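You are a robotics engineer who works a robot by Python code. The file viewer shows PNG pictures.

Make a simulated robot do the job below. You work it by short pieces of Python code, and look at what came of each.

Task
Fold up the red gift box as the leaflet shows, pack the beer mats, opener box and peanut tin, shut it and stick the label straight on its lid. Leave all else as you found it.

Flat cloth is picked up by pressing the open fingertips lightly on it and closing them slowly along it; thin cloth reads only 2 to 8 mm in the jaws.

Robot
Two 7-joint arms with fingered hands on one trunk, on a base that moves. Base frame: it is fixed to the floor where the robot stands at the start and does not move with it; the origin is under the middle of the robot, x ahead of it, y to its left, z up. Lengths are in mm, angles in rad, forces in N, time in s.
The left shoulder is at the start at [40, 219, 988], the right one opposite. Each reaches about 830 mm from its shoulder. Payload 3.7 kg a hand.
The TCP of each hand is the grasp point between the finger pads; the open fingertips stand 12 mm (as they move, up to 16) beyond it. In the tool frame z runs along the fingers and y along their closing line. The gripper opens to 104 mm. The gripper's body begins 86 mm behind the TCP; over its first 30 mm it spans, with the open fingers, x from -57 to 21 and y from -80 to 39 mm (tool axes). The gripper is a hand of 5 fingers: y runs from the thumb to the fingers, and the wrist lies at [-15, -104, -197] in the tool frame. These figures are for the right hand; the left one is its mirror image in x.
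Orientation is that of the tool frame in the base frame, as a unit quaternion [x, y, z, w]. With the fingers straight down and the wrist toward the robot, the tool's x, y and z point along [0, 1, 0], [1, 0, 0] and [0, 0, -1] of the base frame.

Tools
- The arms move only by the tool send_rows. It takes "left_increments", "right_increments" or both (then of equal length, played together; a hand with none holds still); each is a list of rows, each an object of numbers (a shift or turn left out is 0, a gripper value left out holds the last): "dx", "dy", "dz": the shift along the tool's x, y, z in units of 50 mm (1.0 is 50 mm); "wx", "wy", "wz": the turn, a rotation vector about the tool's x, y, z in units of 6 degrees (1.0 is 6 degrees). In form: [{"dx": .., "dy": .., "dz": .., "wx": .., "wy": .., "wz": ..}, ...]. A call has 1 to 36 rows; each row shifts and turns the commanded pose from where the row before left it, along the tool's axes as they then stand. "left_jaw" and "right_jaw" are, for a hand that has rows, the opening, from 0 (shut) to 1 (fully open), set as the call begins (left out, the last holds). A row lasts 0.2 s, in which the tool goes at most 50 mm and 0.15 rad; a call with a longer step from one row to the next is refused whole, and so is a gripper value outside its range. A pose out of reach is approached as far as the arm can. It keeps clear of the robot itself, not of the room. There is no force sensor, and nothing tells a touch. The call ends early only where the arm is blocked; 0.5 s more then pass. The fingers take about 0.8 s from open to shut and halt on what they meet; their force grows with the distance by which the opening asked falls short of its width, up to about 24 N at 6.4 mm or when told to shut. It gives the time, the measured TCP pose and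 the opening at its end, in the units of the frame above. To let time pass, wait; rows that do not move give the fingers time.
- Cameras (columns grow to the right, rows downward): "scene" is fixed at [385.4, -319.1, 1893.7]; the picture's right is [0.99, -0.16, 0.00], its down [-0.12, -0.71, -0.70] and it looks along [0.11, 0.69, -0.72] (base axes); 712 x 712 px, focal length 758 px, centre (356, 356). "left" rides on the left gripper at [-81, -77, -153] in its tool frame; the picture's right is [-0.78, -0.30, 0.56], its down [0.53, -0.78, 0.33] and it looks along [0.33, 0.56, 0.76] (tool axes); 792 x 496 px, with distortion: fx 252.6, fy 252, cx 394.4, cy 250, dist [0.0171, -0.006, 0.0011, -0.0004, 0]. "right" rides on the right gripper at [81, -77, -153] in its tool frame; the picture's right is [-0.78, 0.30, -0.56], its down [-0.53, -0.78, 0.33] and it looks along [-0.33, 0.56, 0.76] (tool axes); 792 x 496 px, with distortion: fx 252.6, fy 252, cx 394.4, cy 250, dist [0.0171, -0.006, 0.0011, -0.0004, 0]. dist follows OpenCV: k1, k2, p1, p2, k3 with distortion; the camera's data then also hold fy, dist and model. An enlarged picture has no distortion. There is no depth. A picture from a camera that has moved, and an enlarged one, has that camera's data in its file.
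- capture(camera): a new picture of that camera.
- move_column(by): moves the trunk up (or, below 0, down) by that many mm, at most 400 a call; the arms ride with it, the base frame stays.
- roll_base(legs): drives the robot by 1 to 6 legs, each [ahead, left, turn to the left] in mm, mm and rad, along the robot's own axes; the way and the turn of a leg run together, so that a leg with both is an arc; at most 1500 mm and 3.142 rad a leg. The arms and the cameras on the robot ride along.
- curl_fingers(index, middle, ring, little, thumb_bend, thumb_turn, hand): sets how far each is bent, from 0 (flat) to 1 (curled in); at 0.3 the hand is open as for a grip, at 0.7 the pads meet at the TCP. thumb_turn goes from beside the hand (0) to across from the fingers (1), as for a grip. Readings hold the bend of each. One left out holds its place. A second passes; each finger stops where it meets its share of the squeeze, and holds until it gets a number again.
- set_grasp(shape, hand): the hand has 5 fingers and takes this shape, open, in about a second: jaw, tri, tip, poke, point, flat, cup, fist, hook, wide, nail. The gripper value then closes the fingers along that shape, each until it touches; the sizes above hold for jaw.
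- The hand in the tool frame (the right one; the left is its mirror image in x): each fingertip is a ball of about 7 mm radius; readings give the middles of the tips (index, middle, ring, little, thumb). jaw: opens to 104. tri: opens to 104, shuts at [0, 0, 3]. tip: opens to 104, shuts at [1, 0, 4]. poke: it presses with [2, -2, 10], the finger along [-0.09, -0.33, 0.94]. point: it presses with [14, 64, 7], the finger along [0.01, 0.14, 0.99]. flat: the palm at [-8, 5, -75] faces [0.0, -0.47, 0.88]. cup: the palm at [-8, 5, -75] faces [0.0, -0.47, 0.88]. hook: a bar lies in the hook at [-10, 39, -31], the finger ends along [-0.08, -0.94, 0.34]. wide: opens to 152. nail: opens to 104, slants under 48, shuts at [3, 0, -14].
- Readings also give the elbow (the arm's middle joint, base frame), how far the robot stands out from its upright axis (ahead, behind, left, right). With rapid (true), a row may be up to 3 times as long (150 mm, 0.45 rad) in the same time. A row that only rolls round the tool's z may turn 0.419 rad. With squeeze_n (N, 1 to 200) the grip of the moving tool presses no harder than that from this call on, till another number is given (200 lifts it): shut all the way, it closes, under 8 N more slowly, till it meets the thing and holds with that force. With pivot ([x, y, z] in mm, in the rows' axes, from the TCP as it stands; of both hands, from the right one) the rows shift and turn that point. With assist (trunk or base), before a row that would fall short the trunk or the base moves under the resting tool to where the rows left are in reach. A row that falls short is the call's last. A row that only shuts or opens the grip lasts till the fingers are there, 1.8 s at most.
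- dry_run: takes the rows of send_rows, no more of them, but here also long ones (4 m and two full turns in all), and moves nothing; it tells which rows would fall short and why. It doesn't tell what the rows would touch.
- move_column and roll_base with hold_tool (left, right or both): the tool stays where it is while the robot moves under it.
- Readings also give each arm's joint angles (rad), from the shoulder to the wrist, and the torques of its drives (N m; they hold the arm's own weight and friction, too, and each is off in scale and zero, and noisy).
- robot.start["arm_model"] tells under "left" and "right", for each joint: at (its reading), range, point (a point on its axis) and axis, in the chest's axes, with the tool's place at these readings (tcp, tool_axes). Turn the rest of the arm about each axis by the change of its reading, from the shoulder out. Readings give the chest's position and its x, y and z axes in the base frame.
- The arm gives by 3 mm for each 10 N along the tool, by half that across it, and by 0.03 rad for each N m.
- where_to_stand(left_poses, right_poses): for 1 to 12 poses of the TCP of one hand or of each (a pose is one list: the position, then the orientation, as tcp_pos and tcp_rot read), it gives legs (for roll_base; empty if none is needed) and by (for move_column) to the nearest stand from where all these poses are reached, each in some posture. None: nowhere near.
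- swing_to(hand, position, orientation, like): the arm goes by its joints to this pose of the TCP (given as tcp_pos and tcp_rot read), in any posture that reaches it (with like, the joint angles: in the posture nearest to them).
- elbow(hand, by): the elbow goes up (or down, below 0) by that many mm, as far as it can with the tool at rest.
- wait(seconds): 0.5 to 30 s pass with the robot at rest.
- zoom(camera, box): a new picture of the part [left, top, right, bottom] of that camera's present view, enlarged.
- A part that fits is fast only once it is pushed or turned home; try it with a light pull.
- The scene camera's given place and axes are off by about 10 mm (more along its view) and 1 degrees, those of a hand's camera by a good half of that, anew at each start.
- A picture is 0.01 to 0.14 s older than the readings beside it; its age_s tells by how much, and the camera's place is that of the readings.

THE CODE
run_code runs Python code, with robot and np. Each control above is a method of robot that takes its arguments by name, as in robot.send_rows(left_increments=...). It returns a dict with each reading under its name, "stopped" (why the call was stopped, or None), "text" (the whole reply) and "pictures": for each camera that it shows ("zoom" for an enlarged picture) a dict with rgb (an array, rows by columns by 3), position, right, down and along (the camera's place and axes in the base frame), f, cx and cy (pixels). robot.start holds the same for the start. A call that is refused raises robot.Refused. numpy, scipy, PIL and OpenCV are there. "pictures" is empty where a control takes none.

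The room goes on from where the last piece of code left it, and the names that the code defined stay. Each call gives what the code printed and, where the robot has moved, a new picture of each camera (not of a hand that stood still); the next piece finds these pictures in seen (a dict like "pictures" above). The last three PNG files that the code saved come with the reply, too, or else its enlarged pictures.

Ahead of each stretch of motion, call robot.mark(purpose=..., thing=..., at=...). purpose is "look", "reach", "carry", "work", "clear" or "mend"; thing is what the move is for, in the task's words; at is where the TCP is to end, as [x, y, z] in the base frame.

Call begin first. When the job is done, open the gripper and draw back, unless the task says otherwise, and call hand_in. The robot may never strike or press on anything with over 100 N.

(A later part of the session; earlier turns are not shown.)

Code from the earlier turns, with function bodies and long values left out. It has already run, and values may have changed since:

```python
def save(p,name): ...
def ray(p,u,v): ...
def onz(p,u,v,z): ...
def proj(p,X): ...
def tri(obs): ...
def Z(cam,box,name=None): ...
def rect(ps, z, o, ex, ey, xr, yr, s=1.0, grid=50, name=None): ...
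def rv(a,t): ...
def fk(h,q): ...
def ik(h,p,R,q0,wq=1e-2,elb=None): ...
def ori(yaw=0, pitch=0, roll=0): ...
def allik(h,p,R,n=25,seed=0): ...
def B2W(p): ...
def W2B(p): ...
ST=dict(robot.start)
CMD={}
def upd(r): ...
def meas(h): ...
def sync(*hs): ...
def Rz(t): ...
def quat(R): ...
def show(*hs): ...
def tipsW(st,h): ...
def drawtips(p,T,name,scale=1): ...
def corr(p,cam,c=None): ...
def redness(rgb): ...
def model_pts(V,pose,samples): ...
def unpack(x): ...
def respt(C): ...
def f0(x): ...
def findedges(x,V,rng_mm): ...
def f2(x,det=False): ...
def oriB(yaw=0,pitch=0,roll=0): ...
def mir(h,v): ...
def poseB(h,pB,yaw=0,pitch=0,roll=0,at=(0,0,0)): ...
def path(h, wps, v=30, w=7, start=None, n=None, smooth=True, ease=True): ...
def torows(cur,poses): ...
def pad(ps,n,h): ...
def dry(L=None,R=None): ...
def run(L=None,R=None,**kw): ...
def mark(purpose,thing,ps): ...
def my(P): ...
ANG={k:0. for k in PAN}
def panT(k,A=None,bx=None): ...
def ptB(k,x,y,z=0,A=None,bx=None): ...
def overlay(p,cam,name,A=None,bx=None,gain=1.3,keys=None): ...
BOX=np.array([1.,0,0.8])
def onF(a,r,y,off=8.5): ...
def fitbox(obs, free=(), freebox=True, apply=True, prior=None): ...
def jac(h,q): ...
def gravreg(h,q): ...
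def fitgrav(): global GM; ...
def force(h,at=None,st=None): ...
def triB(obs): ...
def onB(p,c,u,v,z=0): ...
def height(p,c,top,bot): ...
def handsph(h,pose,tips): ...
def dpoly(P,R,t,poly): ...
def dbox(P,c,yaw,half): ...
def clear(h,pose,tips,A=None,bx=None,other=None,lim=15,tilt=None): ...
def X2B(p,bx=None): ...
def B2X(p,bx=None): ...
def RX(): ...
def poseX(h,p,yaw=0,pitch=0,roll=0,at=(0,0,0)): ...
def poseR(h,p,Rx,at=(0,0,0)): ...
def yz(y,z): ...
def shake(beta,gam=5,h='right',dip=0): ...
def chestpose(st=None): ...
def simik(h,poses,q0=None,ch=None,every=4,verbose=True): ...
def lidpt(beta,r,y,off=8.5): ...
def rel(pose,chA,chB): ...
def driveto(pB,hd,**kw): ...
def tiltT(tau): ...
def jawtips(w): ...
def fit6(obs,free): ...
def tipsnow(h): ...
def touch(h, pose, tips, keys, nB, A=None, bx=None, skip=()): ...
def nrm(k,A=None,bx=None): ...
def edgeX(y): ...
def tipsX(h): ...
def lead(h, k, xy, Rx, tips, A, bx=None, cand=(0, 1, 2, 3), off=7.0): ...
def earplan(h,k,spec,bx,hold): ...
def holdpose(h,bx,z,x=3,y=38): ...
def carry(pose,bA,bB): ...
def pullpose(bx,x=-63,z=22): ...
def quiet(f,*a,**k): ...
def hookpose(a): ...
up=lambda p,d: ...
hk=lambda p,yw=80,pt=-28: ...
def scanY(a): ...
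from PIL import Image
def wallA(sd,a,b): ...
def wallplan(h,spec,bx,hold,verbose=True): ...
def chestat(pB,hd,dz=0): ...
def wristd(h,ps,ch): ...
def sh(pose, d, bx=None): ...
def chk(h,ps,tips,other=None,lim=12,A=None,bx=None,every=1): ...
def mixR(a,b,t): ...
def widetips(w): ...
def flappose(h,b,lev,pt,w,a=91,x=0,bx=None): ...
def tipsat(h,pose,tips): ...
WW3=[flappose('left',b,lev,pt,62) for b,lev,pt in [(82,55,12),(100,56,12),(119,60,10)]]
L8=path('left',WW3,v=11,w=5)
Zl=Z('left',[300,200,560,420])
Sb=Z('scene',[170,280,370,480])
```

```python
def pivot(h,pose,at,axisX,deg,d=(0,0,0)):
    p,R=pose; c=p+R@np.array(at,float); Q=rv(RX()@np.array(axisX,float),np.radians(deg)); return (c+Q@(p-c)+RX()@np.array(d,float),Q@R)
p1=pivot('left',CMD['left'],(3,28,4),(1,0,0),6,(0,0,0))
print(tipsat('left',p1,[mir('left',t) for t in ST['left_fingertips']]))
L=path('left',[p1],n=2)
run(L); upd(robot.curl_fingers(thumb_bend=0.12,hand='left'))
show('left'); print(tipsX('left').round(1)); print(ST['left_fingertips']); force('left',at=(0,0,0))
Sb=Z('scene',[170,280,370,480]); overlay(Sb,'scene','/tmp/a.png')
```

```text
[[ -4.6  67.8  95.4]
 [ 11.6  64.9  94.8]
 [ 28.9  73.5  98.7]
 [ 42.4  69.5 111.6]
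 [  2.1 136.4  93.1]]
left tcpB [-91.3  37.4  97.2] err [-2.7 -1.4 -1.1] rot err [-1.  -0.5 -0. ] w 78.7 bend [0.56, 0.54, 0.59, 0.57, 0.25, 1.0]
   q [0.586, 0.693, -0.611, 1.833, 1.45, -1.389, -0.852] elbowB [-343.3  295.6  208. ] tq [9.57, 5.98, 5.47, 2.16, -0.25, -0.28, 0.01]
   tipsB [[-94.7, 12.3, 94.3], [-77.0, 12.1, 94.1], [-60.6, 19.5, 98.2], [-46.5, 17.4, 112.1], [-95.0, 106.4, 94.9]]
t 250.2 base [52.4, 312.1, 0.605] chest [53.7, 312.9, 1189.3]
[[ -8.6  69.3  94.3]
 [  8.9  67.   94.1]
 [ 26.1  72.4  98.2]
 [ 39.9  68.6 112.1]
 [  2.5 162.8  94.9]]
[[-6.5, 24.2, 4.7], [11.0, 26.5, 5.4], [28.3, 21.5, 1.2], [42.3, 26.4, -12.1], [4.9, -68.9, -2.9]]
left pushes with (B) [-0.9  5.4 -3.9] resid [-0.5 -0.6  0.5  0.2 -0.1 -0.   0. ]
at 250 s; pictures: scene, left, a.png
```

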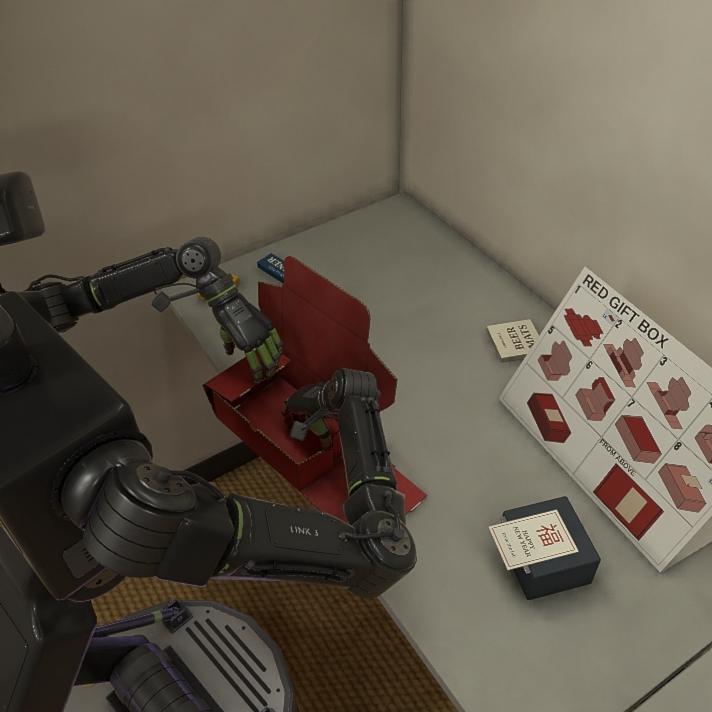

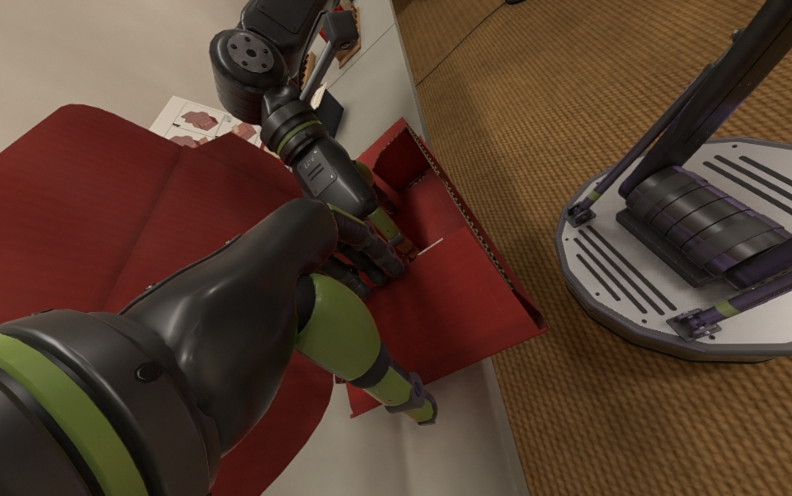

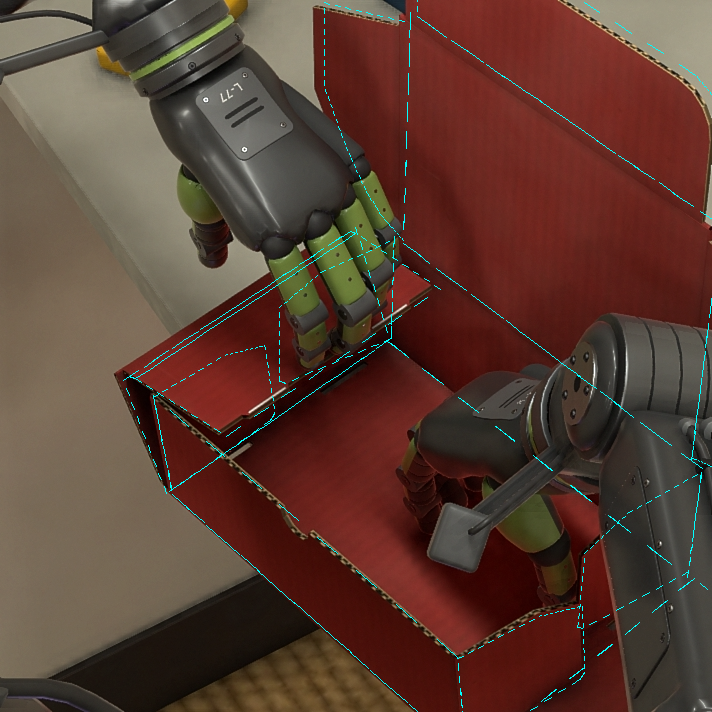

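```python
p2=pivot('left',CMD['left'],(3,25,5),(1,0,0),-23,(0,0.5,0.5))
print(tipsat('left',p2,[mir('left',t) for t in ST['left_fingertips']]))
L=path('left',[pivot('left',CMD['left'],(3,25,5),(1,0,0),-11,(0,0,0.5)),p2],w=6)
robot.mark(purpose='mend',thing='red gift box: left side wall',at=[round(float(a),1) for a in p2[0]])
run(L); print(tipsX('left').round(1)); upd(robot.curl_fingers(thumb_bend=0.47,hand='left'))
show(); print(tipsX('left').round(1)); print(ST['left_fingertips']); force('left',at=(0,0,0))
Sb=Z('scene',[170,280,370,480]); overlay(Sb,'scene','/tmp/a.png',A=wallA('L',91,85))
```

```text
[[ -5.8  71.   95.1]
 [ 11.7  68.7  95.7]
 [ 28.9  75.2  97.4]
 [ 42.8  76.9 111.6]
 [  5.3 157.8  60.7]]
[[ -8.2  74.7  92.5]
 [  9.5  70.7  94. ]
 [ 26.3  76.5  96.1]
 [ 40.1  78.3 110.4]
 [  2.6 161.8  57.1]]
left tcpB [-91.5  41.7  86.9] err [-2.8  3.  -1.7] rot err [-0.6 -0.5  0.1] w 23.6 bend [0.61, 0.59, 0.59, 0.57, 0.56, 0.99]
   q [0.37, 0.681, -0.41, 1.67, 1.796, -1.281, -1.243] elbowB [-385.   288.1  180.7] tq [9.78, 3.87, 5.49, 5.1, 1.58, 0.71, 0.15]
   tipsB [[-94.9, 22.6, 92.4], [-77.9, 22.7, 92.9], [-61.0, 25.8, 96.2], [-47.6, 29.3, 110.5], [-97.3, 57.6, 78.3]]
right tcpB [-61.2 -97.2  11.1] err [ 6.5  7.4 16.1] rot err [ 0.7 -0.8  0.4] w 73.5 bend [0.41, 0.42, 0.41, 0.41, 0.42, 0.99]
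   q [0.836, 0.464, -1.164, 1.56, 1.346, -1.061, -0.752] elbowB [-191.7 -448.5  218.2] tq [11.81, 1.1, 3.98, 3.78, 0.34, 0.39, -0.22]
   tipsB [[-73.3, -54.7, 7.6], [-56.3, -53.1, 7.9], [-41.3, -49.7, 12.0], [-25.0, -45.0, 25.2], [-53.5, -143.4, 7.5]]
t 253.0 base [52.4, 312.2, 0.605] chest [53.5, 315.4, 1190.6]
[[ -7.6  79.6  92.4]
 [  9.3  77.6  92.9]
 [ 26.4  78.7  96.2]
 [ 40.2  80.5 110.5]
 [ -5.7 114.6  78.3]]
[[-5.8, 19.0, 3.4], [11.1, 21.0, 4.2], [28.3, 21.5, 1.2], [42.3, 26.4, -12.1], [-3.8, -18.6, 0.1]]
left pushes with (B) [ 0.7 -2.4  0.7] resid [-1.1 -0.4  0.7  0.1 -0.   0.   0.1]
at 253 s; pictures: scene, left, a.png
```

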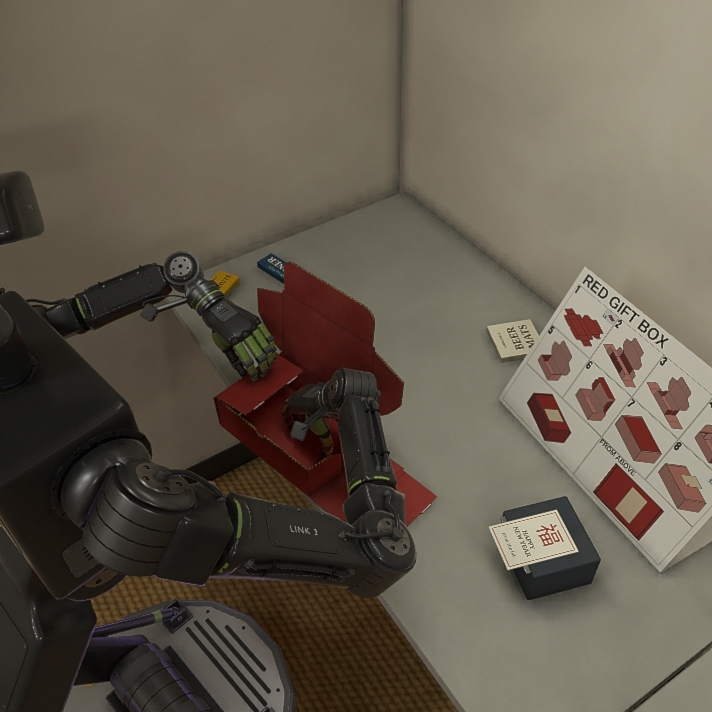

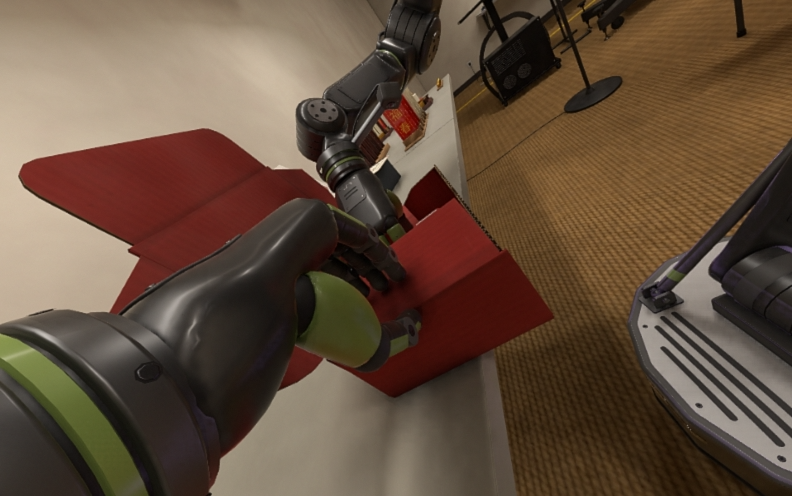

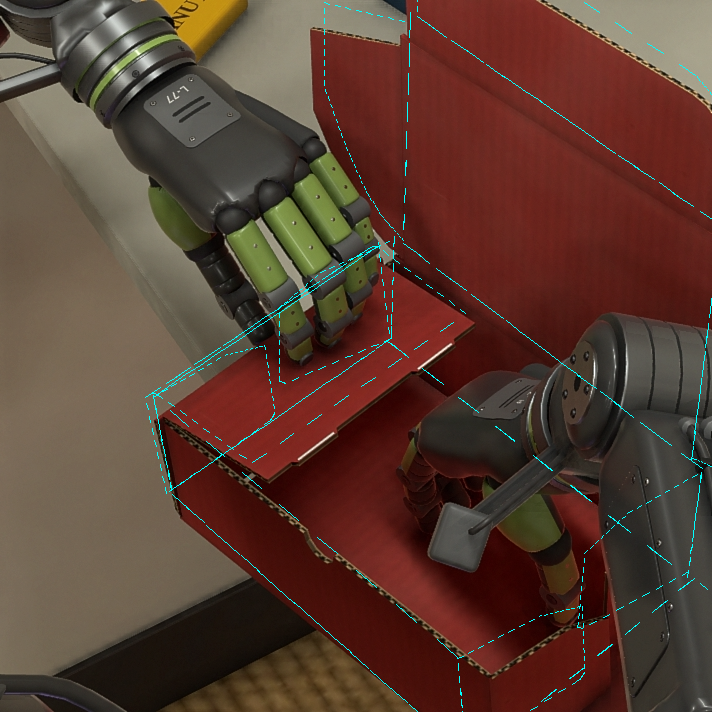

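```python
ANG.update(wallA('L',91,85))
fitbox([(Sb,'scene','iL',(-70.5,277.6),(269,480)),(Sb,'scene','iL',(70.5,277.6),(474,324)),(Sb,'scene','sL',(-77.7,197),(160,419)),(Sb,'scene','F',(-153,-116.5),(492,674)),(Sb,'scene','sL',(-77.7,119.5),(180,517)),(Sb,'scene','dL',(272,176.2),(311,28))],free=['sL','pL','iL','B','F'],prior=0.02)
print([B2X(ptB('iL',0,y)).round(1) for y in (203,277.6)],B2X(ptB('sL',0,197)).round(1))
print(tipsX('left').round(1)); print(tipsX('right').round(1)); force('right',at=(0,0,0))
overlay(Sb,'scene','/tmp/a.png'); Zl=Z('left',[300,180,580,420]); overlay(Zl,'left','/tmp/b.png',keys=['sL','pL','iL','F'],gain=1.8)
Rc=robot.capture(camera='right')['pictures']['right']; overlay(Rc,'right','/tmp/c.png',keys=['sL','pL','iL','F','eFL','eBL','eFR','eBR'],gain=1.8)
```

```text
box [-75.8 -70.2   9.2] {'sL': np.float64(89.7), 'pL': np.float64(38.0), 'iL': np.float64(48.6), 'B': np.float64(84.7), 'F': np.float64(91.3)} res [-0.4 -0.   0.7 -0.  -0.7  0.4 -0.4 -0.5  0.9  0.4 -0.2 -0.3]
[array([  0. , 116.2,  83.1]), array([-0. , 41.8, 87.9])] [  0.  119.9  78.4]
[[ -4.   94.7  92.4]
 [ 12.8  92.   92.9]
 [ 29.9  92.4  96.2]
 [ 43.7  93.7 110.5]
 [ -0.8 129.6  78.3]]
[[  4.9  14.9   7.6]
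 [ 22.   13.7   7.9]
 [ 37.4  14.7  12. ]
 [ 54.1  16.7  25.2]
 [ 10.4 -75.8   7.5]]
right pushes with (B) [-0.  -0.2 -5.5] resid [ 0.1  0.3 -0.4  1.  -0.  -0.  -0.2]
at 253 s; pictures: a.png, b.png, c.png
```

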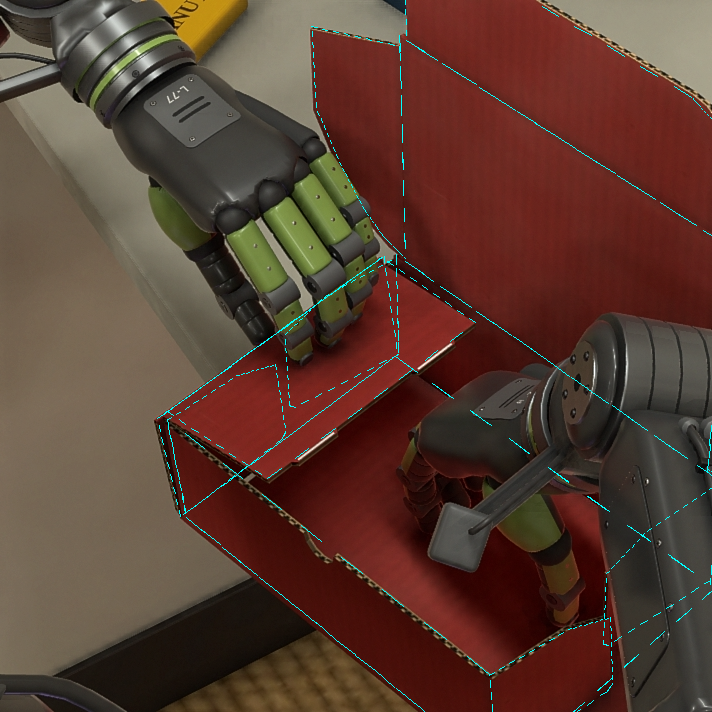

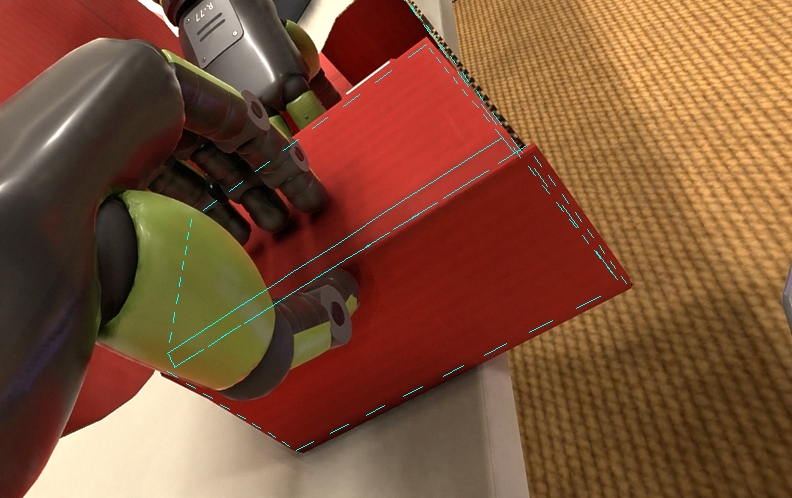

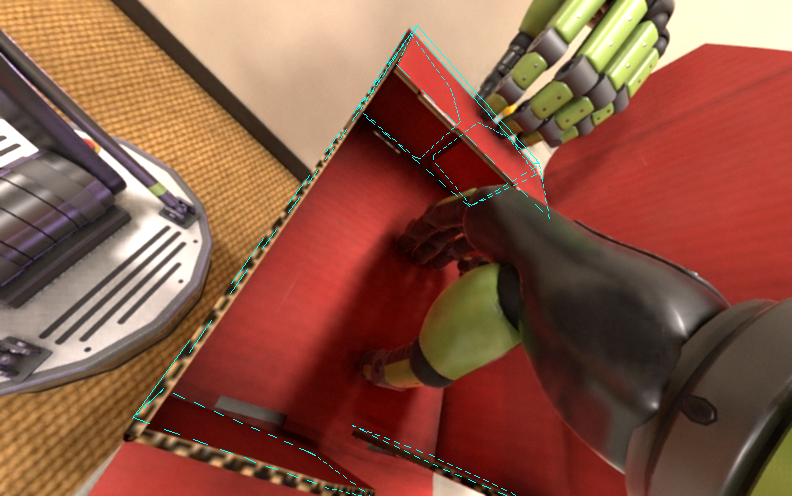

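```python
def thumbpose(h,Y,Zt,pt,w,x=-5,bx=None):
    sg=1 if h=='left' else -1; bx=BOX if bx is None else bx
    return poseB(h,X2B([x,sg*Y,Zt],bx),-sg*90+bx[2],pt,0,at=widetips(w)[4])
sync('right'); hR2=('right',meas('right'),ST['right_fingertips'])
W4=[thumbpose('left',*a,61) for a in [(131,66,18),(130,58,12),(130,49,5)]]
for p,b in zip(W4,(88,103,120)): print(tipsat('left',p,widetips(61))[[1,4]].tolist(),clear('left',p,widetips(61),wallA('L',90,b),other=hR2,lim=14),'|',clear(*hR2,wallA('L',90,b),lim=25))
L9=path('left',[W4[0]+(9,)]+W4[1:],v=8,w=4)
Rr=[sh(CMD['right'],[0,0,-d]) for d in (6,11)]
mark('work','red gift box: left inner flap',L9)
run(L9,Rr,left_jaw=0.40); show(); force('right',at=(0,0,0)); force('left',at=(0,0,0)); print(tipsX('left').round(1)); print(ST['left_fingertips'])
Sb=Z('scene',[170,280,370,480]); overlay(Sb,'scene','/tmp/b.png',A=wallA('L',90,120))
```

```text
[[6.0, 57.6, 87.7], [-5.0, 131.0, 66.0]] eFL/thumb:4 eBL/thumb:7 sL/thumb:2 pL/thumb:4 iL/tip1:-4 | base/thumb:-3 B/palm:12 lid/palm:12 iL/f1:23 eBR/thumb:25 table/thumb:-1
[[6.0, 54.8, 71.9], [-5.0, 130.0, 58.0]] eFL/thumb:2 eBL/thumb:6 sL/thumb:1 pL/thumb:3 iL/tip1:-4 | base/thumb:-3 B/palm:12 lid/palm:12 iL/f1:8 eBR/thumb:25 table/thumb:-1
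[[6.0, 53.6, 53.7], [-5.0, 130.0, 49.0]] eFL/thumb:1 eBL/thumb:5 sL/thumb:0 pL/thumb:1 iL/tip1:-1 other/tip2:8 | base/thumb:-3 B/palm:12 lid/palm:12 iL/f1:10 eBR/thumb:25 table/thumb:-1
left tcpB [-97.8  20.7  53. ] err [-2.3  1.1 -1.6] rot err [-0.5 -0.4  0.1] w 59.6 bend [0.48, 0.45, 0.5, 0.5, 0.47, 1.0]
   q [0.501, 0.66, -0.644, 1.801, 1.382, -1.292, -0.869] elbowB [-357.4  282.   190.4] tq [8.97, 3.53, 4.79, 3.83, 0.52, 0.66, 0.09]
   tipsB [[-98.4, -15.2, 52.3], [-81.3, -16.2, 52.9], [-64.9, -7.4, 55.7], [-51.5, -6.3, 69.0], [-103.2, 56.5, 46.6]]
right tcpB [-61.1 -95.8  10.9] err [ 0.1  1.4 10.8] rot err [-0.  -0.1 -0. ] w 72.6 bend [0.42, 0.43, 0.41, 0.41, 0.42, 0.99]
   q [0.838, 0.456, -1.164, 1.546, 1.346, -1.059, -0.759] elbowB [-194.7 -447.7  216.8] tq [4.89, 4.18, -1.57, -1.25, -1.11, -0.25, -0.52]
   tipsB [[-73.2, -53.3, 7.4], [-55.3, -52.5, 9.3], [-41.2, -48.2, 11.9], [-25.0, -43.6, 25.1], [-55.1, -144.0, 8.7]]
t 254.9 base [52.4, 312.1, 0.605] chest [52.4, 311.9, 1189.0]
right pushes with (B) [  2.7   2.1 -26. ] resid [ 0.   1.1 -0.5  0.6  0.3  0.1 -0.3]
left pushes with (B) [ 0.3 -0.6 -3.7] resid [-0.9 -0.1  0.5  0.3 -0.1  0.   0.1]
[[-13.5  57.9  52.3]
 [  3.2  54.2  52.9]
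 [ 20.8  60.2  55.7]
 [ 34.2  59.2  69. ]
 [ -6.8 129.4  46.6]]
[[-6.4, 35.1, 4.1], [10.3, 38.9, 3.9], [27.9, 33.2, 0.7], [41.4, 35.5, -12.4], [0.4, -36.6, 2.9]]
at 255 s; pictures: scene, left, b.png
```

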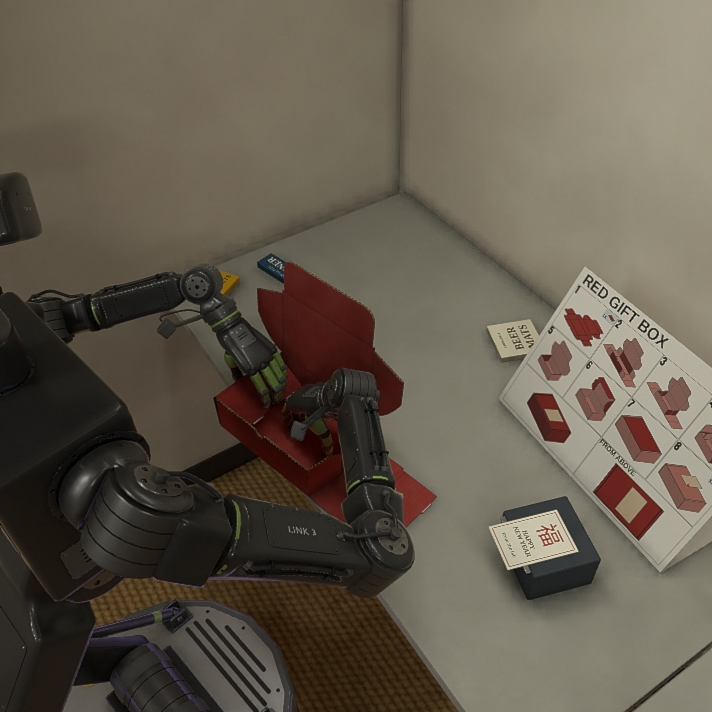

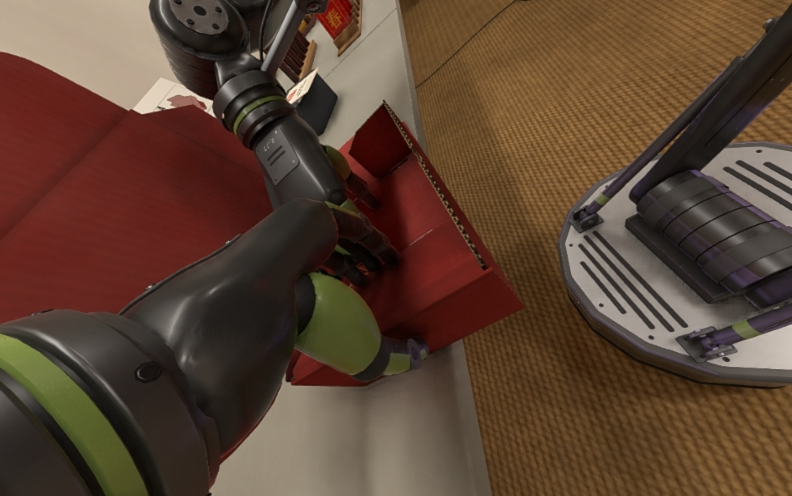

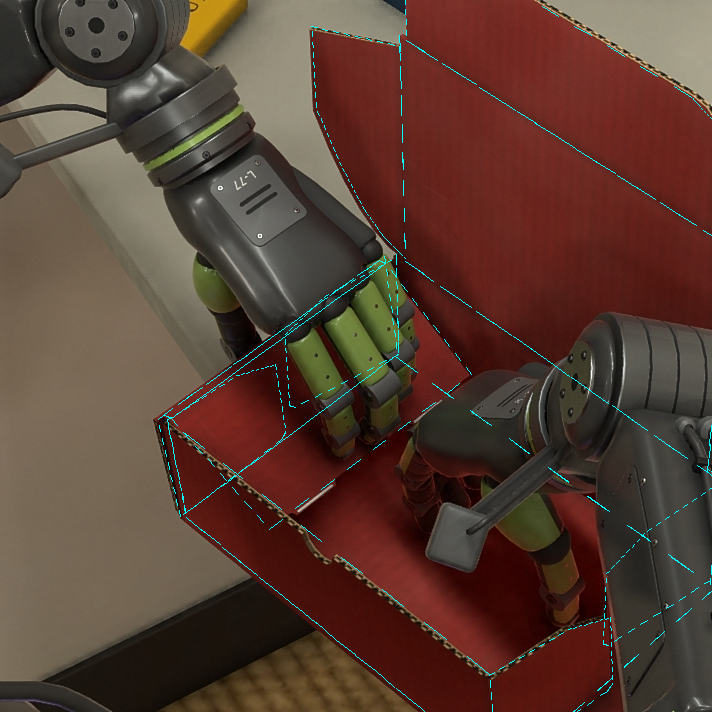

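```python
W5=[poseX('left',[-5,97,38],-90,3,0),poseX('left',[-6,107,30],-90,1,0),poseX('left',[-7,116.5,27],-90,0,0)]
print(clear('left',W5[-1],widetips(9),wallA('L',90,180),lim=12))
L10=path('left',W5,v=5,w=4); print(len(L10))
mark('work','red gift box: left inner flap tabs into slots',L10)
run(L10,left_jaw=0.0,squeeze_n=7); show(); force('right',at=(0,0,0)); force('left',at=(0,0,0)); print(tipsX('left').round(1)); print(ST['left_fingertips'])
Sb=Z('scene',[190,320,330,460]); overlay(Sb,'scene','/tmp/b.png',A=wallA('L',90,180),keys=['sL','F','base'],gain=1.8); Zr=Z('right',[330,20,570,220],'/tmp/a.png')
```

```text
eFL/thumb:1 eBL/thumb:4 sL/thumb:-0 pL/palm:3 iL/tip0:0
10
left tcpB [-104.    42.5   25.3] err [-2.7 -1.1 -1.7] rot err [-0.8 -0.4  0.2] w 31.5 bend [0.61, 0.57, 0.61, 0.61, 0.6, 1.0]
   q [0.482, 0.684, -0.675, 1.773, 1.328, -1.288, -0.897] elbowB [-365.6  288.4  191.4] tq [9.79, 5.02, 6.12, 3.81, 0.64, 0.22, 0.07]
   tipsB [[-106.6, 23.2, 22.9], [-88.9, 20.0, 22.6], [-73.3, 26.9, 25.7], [-58.8, 29.5, 37.9], [-107.4, 57.2, 24.3]]
right tcpB [-61.  -95.8  10.9] err [ 0.2  1.4 10.8] rot err [-0.  -0.1 -0. ] w 72.6 bend [0.42, 0.43, 0.41, 0.41, 0.42, 0.99]
   q [0.838, 0.454, -1.164, 1.546, 1.344, -1.059, -0.757] elbowB [-194.7 -447.7  216.8] tq [5.01, 4.41, -0.68, -1.17, -1.2, -0.3, -0.53]
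   tipsB [[-73.5, -53.3, 6.6], [-55.2, -52.6, 9.3], [-41.1, -48.3, 11.9], [-24.9, -43.6, 25.1], [-55.0, -144.0, 8.7]]
t 257.4 base [52.5, 312.1, 0.605] chest [53.3, 311.6, 1188.3]
right pushes with (B) [  3.1   1.1 -24.6] resid [-0.5  0.9 -0.1  0.7  0.3  0.1 -0.3]
left pushes with (B) [-1.2  2.8  0.3] resid [-0.9 -0.3  0.7 -0.1 -0.   0.   0. ]
[[-15.4  97.1  22.9]
 [  1.5  91.1  22.6]
 [ 18.   95.5  25.7]
 [ 32.7  95.7  37.9]
 [-10.8 130.8  24.3]]
[[-5.7, 18.6, 2.7], [11.2, 24.7, 3.1], [27.7, 20.4, 0.1], [42.5, 20.4, -12.1], [-1.0, -15.0, 0.8]]
at 257 s; pictures: scene, left, b.png, a.png
```

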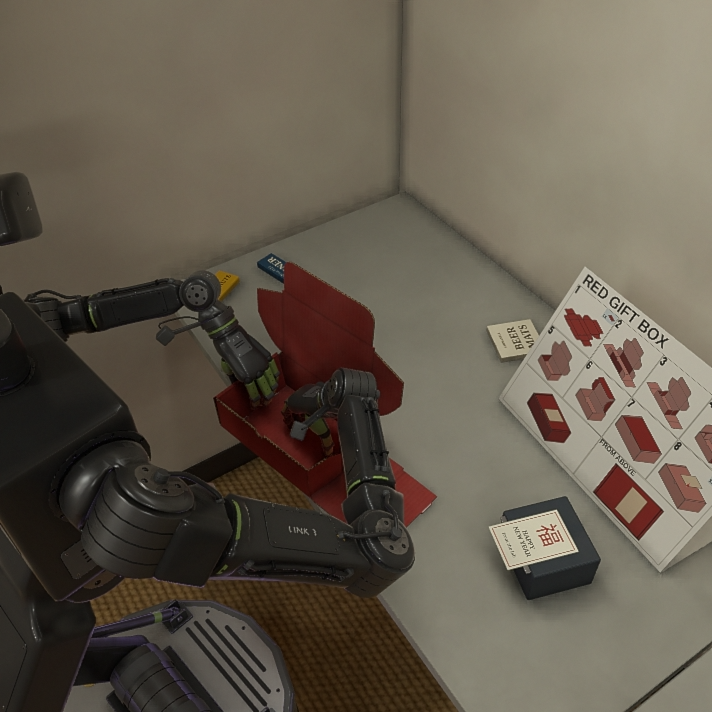

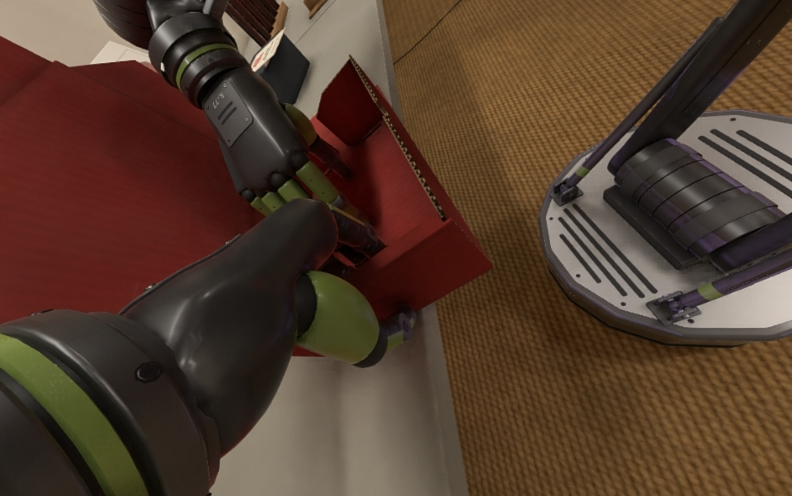

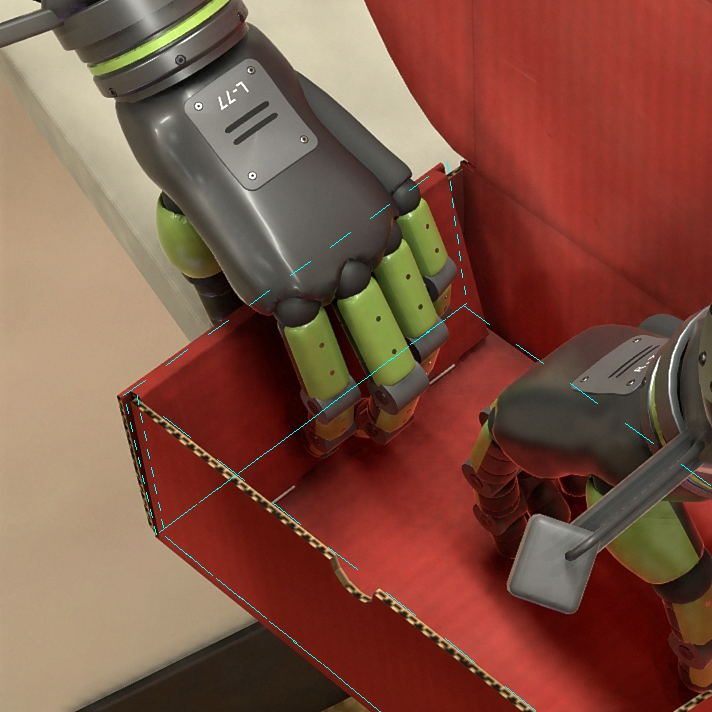

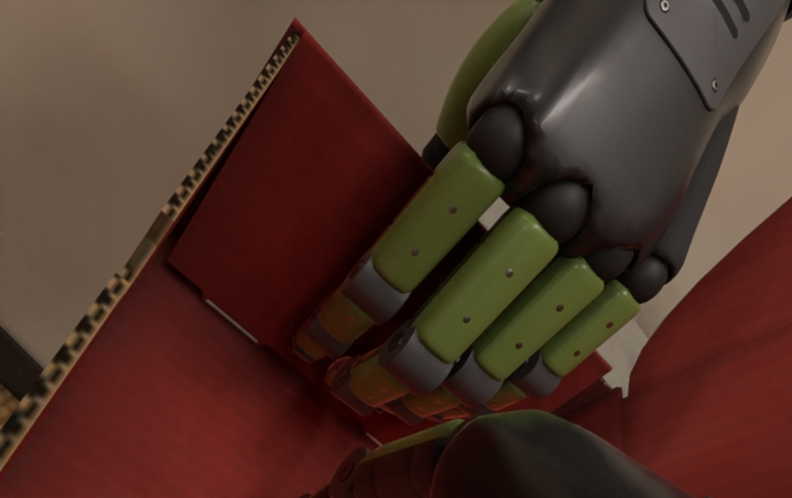

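```python
run([CMD['left']]*4,left_jaw=0.0,squeeze_n=200); show('left'); force('left',at=(0,0,0)); print(tipsX('left').round(1)); print(ST['left_fingertips'])
Sb=Z('scene',[190,320,330,460]); overlay(Sb,'scene','/tmp/b.png',A=wallA('L',90,180),keys=['sL','F','base'],gain=1.8); Zr=Z('right',[330,20,570,220]); Image.fromarray(np.clip(Zr['rgb']*2.0,0,255).astype(np.uint8)).save('/tmp/a.png')
```

```text
left tcpB [-104.8   46.6   23.2] err [-3.4  2.9 -3.8] rot err [-0.5 -0.5  0.2] w 14.5 bend [0.69, 0.68, 0.67, 0.67, 0.66, 1.0]
   q [0.48, 0.689, -0.672, 1.773, 1.33, -1.29, -0.901] elbowB [-365.9  291.2  191.4] tq [10.79, 0.99, 5.34, 5.45, 1.66, 1.26, 0.16]
   tipsB [[-110.0, 34.7, 20.8], [-92.1, 36.5, 22.6], [-75.3, 39.5, 23.6], [-59.6, 41.2, 35.4], [-107.2, 54.7, 23.2]]
t 258.7 base [52.4, 312.2, 0.605] chest [50.1, 312.2, 1189.5]
left pushes with (B) [ 0.5 -4.7  0.6] resid [-0.3 -0.5  0.4 -0.1 -0.1 -0.   0. ]
[[-17.  109.   20.8]
 [  0.9 108.   22.6]
 [ 18.  108.2  23.6]
 [ 33.9 107.4  35.4]
 [-11.  128.3  23.2]]
[[-7.1, 10.9, 2.5], [10.8, 12.0, 0.8], [27.9, 11.8, -0.1], [43.8, 12.8, -11.7], [-1.1, -8.4, -0.1]]
at 259 s; pictures: scene, left, b.png, a.png
```

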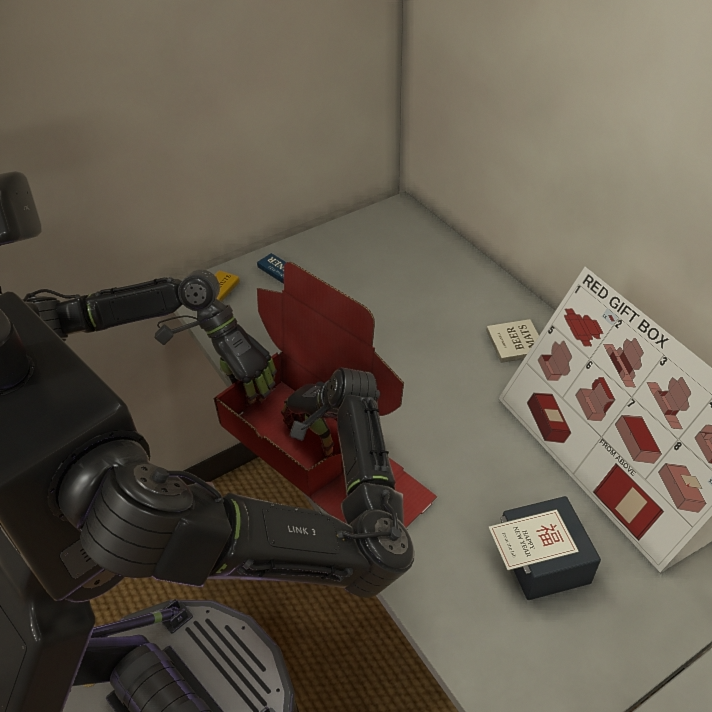

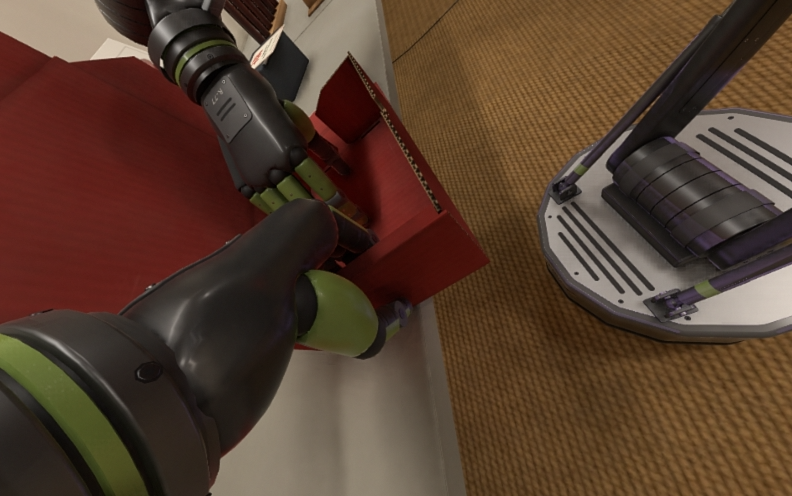

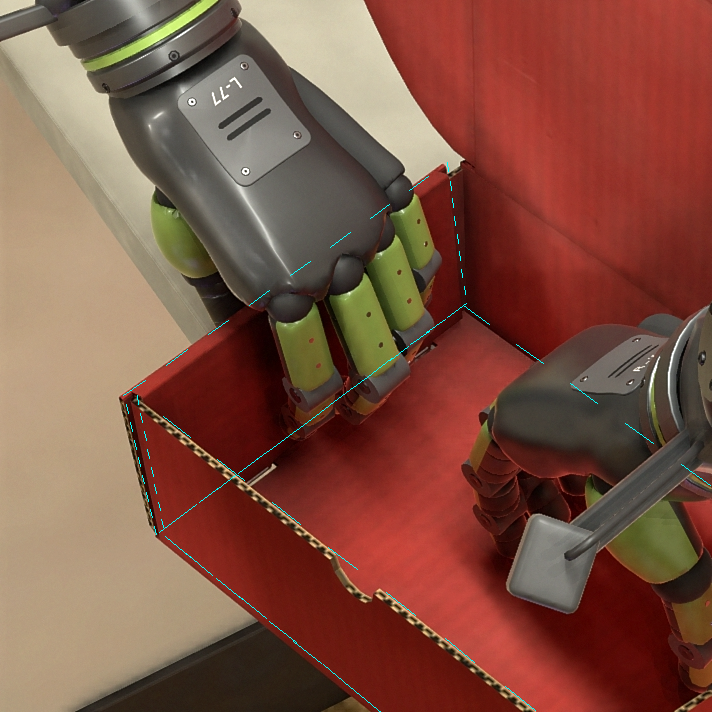

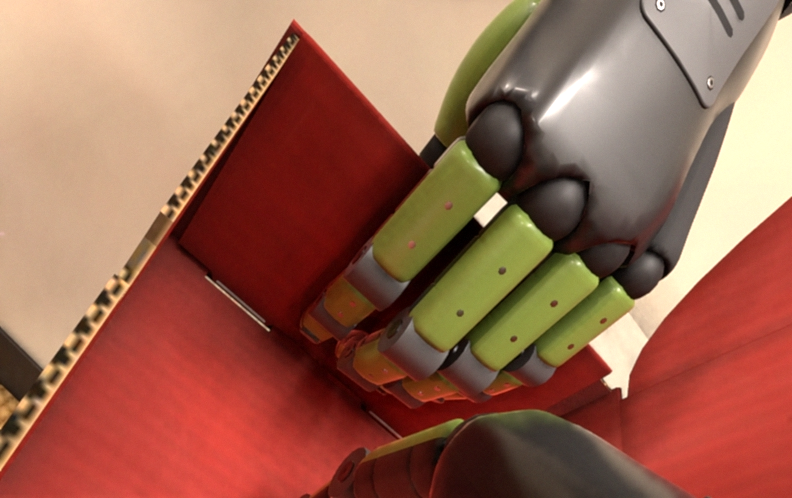

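```python
def bright(p,name,g=2.0): Image.fromarray(np.clip(p['rgb']*g,0,255).astype(np.uint8)).save(name)
bright(Z('right',[375,100,465,170]),'/tmp/a.png',2.3); bright(Z('scene',[225,370,295,430]),'/tmp/b.png',2.2)
```

```text
at 259 s; pictures: a.png, b.png
```

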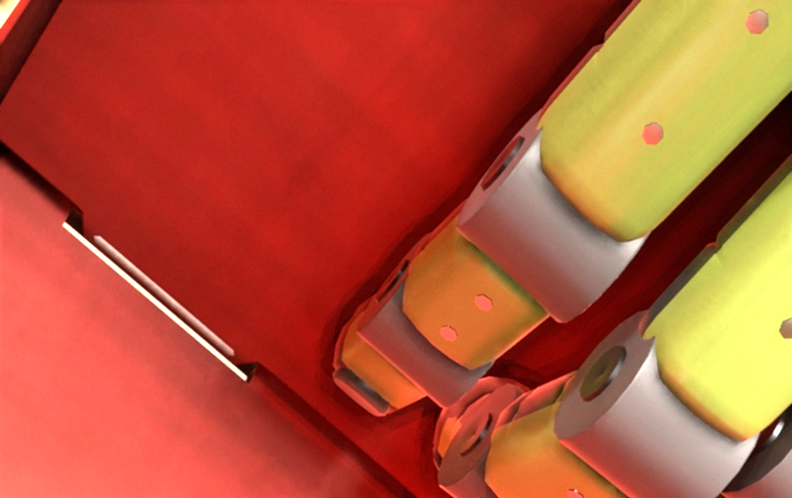

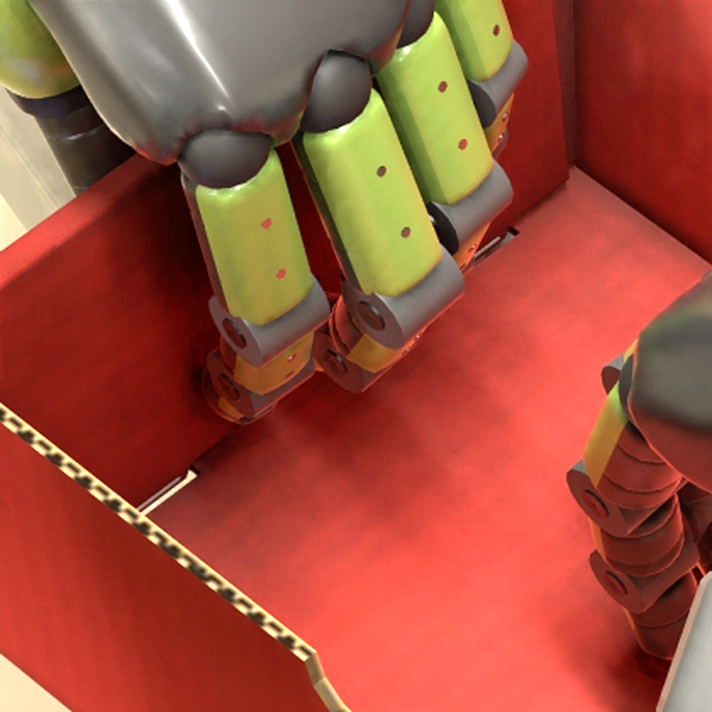

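```python
ANG.update({'sL':90,'pL':90,'iL':90,'eFL':90,'eBL':90,'B':85,'F':91})
def rightplan(bx,verbose=False):
    hl=('left',holdpose('left',bx,11,x=5,y=47),widetips(76))
    S=[(0,0,-40,250,35,48,widetips(152)),(25,0,-35,250,42,44,widetips(152)),(50,0,-25,250,55,37,widetips(152)),(75,0,-12,252,72,30,widetips(152)),(91,0,-3,258,85,27,widetips(108)),(91,22,0,260,90,25,widetips(108)),(91,45,0,261,90,23,widetips(108))]
    W=wallplan('right',S,bx,hl,verbose)
    W+= [thumbpose('right',*a,61,bx=bx) for a in [(131,66,18),(130,49,5)]]
    return hl,W
for bx in ([-76,-70,-18.4],[-80,-120,-18.4],[-84,-170,-18.4]):
    hl,W=rightplan(bx); pre=sh(W[0],[-62,-42,-8],bx); mid=poseB('right',X2B([-175,-320,45],bx),40+bx[2],18,0)
    print(bx,wristd('right',[mid,pre]+W,chestpose()).round(),wristd('left',[hl[1]],chestpose()).round())
    ps=path('right',[sh(CMD['right'],[0,0,110]),mid,pre]+W,v=49,w=8)
    dry(R=ps)
```

```text
[-76, -70, -18.4] [221. 465. 451. 371. 303. 283. 287. 302. 308. 332. 346.] [507.]
right 39 right hand would fall short: row 5, 6, 7, 8, 9, 10, 11 (row 5: joint 4 at its end (1 is at the shoulder); short by 24.0 mm and 0.052 rad; another posture of the arm reaches the last pose; with assist the robot looks for a place from which the rows are in reach)
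right fingertips at the last pose, as now bent (base frame): [[381.0, 518.0, 835.0], [399.0, 519.0, 835.0], [414.0, 525.0, 839.0], [430.0, 529.0, 853.0], [404.0, 429.0, 829.0]]
[-80, -120, -18.4] [237. 470. 453. 382. 319. 300. 299. 310. 312. 328. 336.] [508.]
right 39 right hand would fall short: row 5, 6, 7, 8, 9, 10 (row 5: joint 4 at its end (1 is at the shoulder); short by 31.0 mm and 0.07 rad; another posture of the arm reaches the last pose; with assist the robot looks for a place from which the rows are in reach)
right fingertips at the last pose, as now bent (base frame): [[401.0, 472.0, 835.0], [419.0, 474.0, 836.0], [435.0, 479.0, 839.0], [450.0, 483.0, 853.0], [424.0, 383.0, 829.0]]
[-84, -170, -18.4] [262. 480. 461. 399. 343. 324. 319. 325. 323. 331. 333.] [513.]
right 41 right hand would fall short: row 5, 6, 7, 8, 9, 10 (row 5: joint 4 at its end (1 is at the shoulder); short by 12.0 mm and 0.035 rad; another posture of the arm reaches the last pose; with assist the robot looks for a place from which the rows are in reach)
right fingertips at the last pose, as now bent (base frame): [[422.0, 426.0, 835.0], [440.0, 428.0, 836.0], [455.0, 433.0, 839.0], [471.0, 437.0, 854.0], [445.0, 337.0, 830.0]]
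at 259 s; pictures: scene
```

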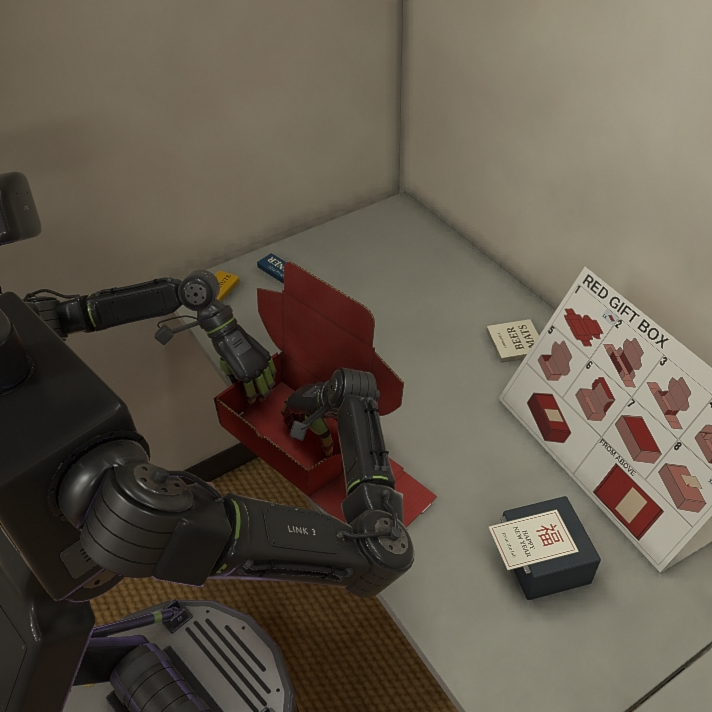

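```python
NB=[-82,-140,-18.4]; B0=list(BOX)
hl=('left',holdpose('left',NB,11,x=5,y=47),widetips(76))
SR=[(0,0,-45,250,45,48,widetips(152)),(25,0,-36,250,50,44,widetips(152)),(50,0,-25,250,60,37,widetips(152)),(75,0,-12,252,75,30,widetips(152))]
WR=wallplan('right',SR,NB,hl)
pb=lambda p,yw,pt,bx=NB: poseB('right',X2B(p,bx),yw+bx[2],pt,0)
mR=meas('right'); via1=pb([-45,-325,85],72,14)
R1=path('right',[(mR[0]+[0,0,4],CMD['right'][1],14),(mR[0]+[0,0,100],CMD['right'][1],35),(poseB('right',[-105,-260,125])[0],mixR(CMD['right'][1],via1[1],.4),45),via1+(45,)],w=7)
pre=sh(WR[0],[-48,-55,-6],NB)
R2=path('right',[pb([-115,-350,-15],58,32)+(35,),pre+(28,),sh(WR[0],[0,0,-6],NB)+(18,)],start=via1,w=7)
print(wristd('right',R1+R2,chestpose()).round())
nb=14; ts=(1-np.cos(np.linspace(0,np.pi,nb+1)[1:]))/2
bxs=[list(np.array(B0)*(1-t)+np.array(NB)*t) for t in ts]
L1=[CMD['left']]*7+[carry(CMD['left'],B0,b) for b in bxs]; bxl=[B0]*7+bxs
for i,p in enumerate(pad(R1,len(L1),'right')):
    s=clear('right',p,widetips(74),bx=bxl[i],other=('left',L1[i],widetips(12)),lim=25)
    if s: print(i,s)
chk('right',R2,'wide',bx=NB,lim=20)
dry(L1,R1+R2+path('right',WR,start=R2[-1],v=40,w=8))
```

```text
0 0 f1 on iR at [ -74. -237.] s=-4 | pR/f0:12 iR/f1:-1 | hold: base/tip1:-3 iL/thumb:11 table/tip1:-1
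25 0 f1 on iR at [ -39. -271.] s=-4 | iR/f1:-1 | hold: base/tip1:-3 iL/thumb:11 table/tip1:-1
50 0 tip0 on iR at [ -27. -249.] s=-1 | iR/tip0:-0 | hold: base/tip1:-3 iL/thumb:11 table/tip1:-1
75 0 tip0 on iR at [ -17. -252.] s=-1 | iR/tip0:-0 | hold: base/tip1:-3 iL/thumb:11 table/tip1:-1
[468. 462. 450. 438. 432. 417. 391. 363. 340. 323. 308. 296. 289. 287. 291. 296. 301. 319. 345. 376. 406. 433. 459. 478. 478. 474. 470. 467. 467.]
0 base/thumb:-9 B/palm:11 lid/palm:11 dR/wrist:25 table/thumb:-7
1 base/thumb:6 B/palm:14 lid/palm:12 table/thumb:8 other/f1:24
2 B/f3:18 lid/palm:15
3 lid/palm:18
4 lid/palm:20
   right 5 iR/tip1:12
   right 6 iR/tip2:18
   right 9 iR/tip3:16
   right 10 iR/tip3:10
   right 11 iR/f1:10
   right 12 pR/f0:18 iR/f1:7
left 21 every row is in reach
left fingertips at the last pose, as now bent (base frame): [[379.0, 603.0, 806.0], [395.0, 605.0, 808.0], [411.0, 608.0, 809.0], [427.0, 610.0, 821.0], [380.0, 622.0, 809.0]]
right 36 every row is in reach
right fingertips at the last pose, as now bent (base frame): [[421.0, 318.0, 870.0], [439.0, 314.0, 870.0], [455.0, 314.0, 874.0], [471.0, 307.0, 887.0], [422.0, 237.0, 826.0]]
at 259 s; pictures: scene
```

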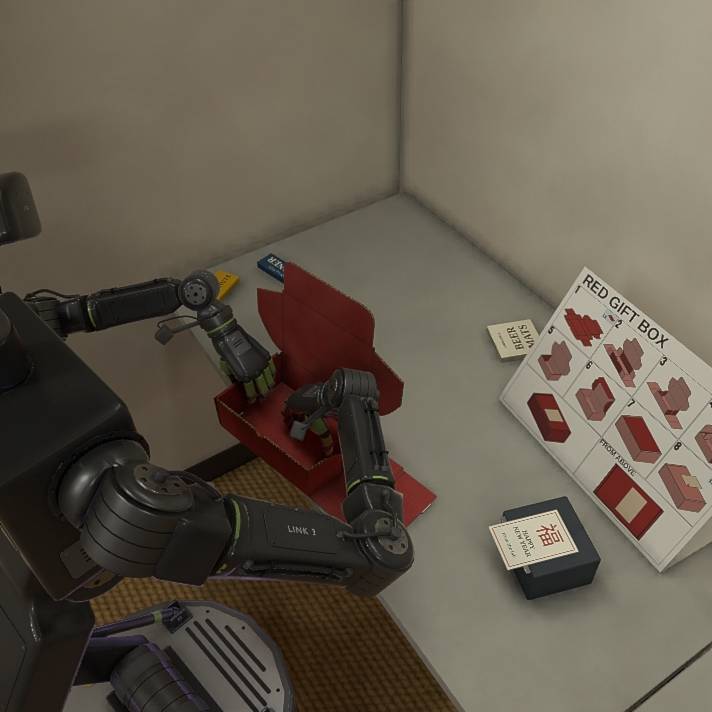

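```python
mark('carry','red gift box: turn it to reach under the right flap',L1)
run(L1,R1); BOX[:]=NB; show(); force('left',at=(0,0,0))
Sb=Z('scene',[210,290,490,570]); overlay(Sb,'scene','/tmp/a.png')
```

```text
left tcpB [-55.2 -27.2  26.1] err [-3.3  0.1 -0.9] rot err [-0.5 -0.   0.4] w 8.9 bend [0.66, 0.68, 0.68, 0.7, 0.67, 1.0]
   q [0.773, 0.375, -0.841, 1.365, 1.415, -1.529, -1.311] elbowB [-267.6  207.9  199.6] tq [13.65, 0.28, 5.75, 4.03, 0.86, 0.24, 0.09]
   tipsB [[-61.8, -37.6, 22.0], [-48.3, -42.0, 24.2], [-33.3, -45.6, 26.3], [-18.5, -48.5, 37.1], [-53.3, -20.7, 24.7]]
right tcpB [-226.5 -435.4   85.5] err [ 0.8 -1.3  0.5] rot err [-0.2  0.2  0. ] w 74.8 bend [0.41, 0.41, 0.41, 0.41, 0.41, 0.99]
   q [1.059, 1.99, -1.909, 2.292, 2.709, -0.302, -1.84] elbowB [-496.7 -657.7  453.4] tq [0.68, 5.76, 3.72, 2.98, 0.22, -0.15, -0.06]
   tipsB [[-203.8, -396.1, 92.3], [-191.9, -406.9, 92.3], [-179.9, -416.1, 96.1], [-166.6, -426.5, 109.3], [-253.6, -471.1, 71.8]]
t 264.0 base [52.4, 312.1, 0.605] chest [54.6, 311.3, 1187.0]
left pushes with (B) [ 0.4  0.5 -0.6] resid [-0.7 -0.4  0.7  0.1 -0.1 -0.   0.1]
at 264 s; pictures: scene, right, left, a.png
```

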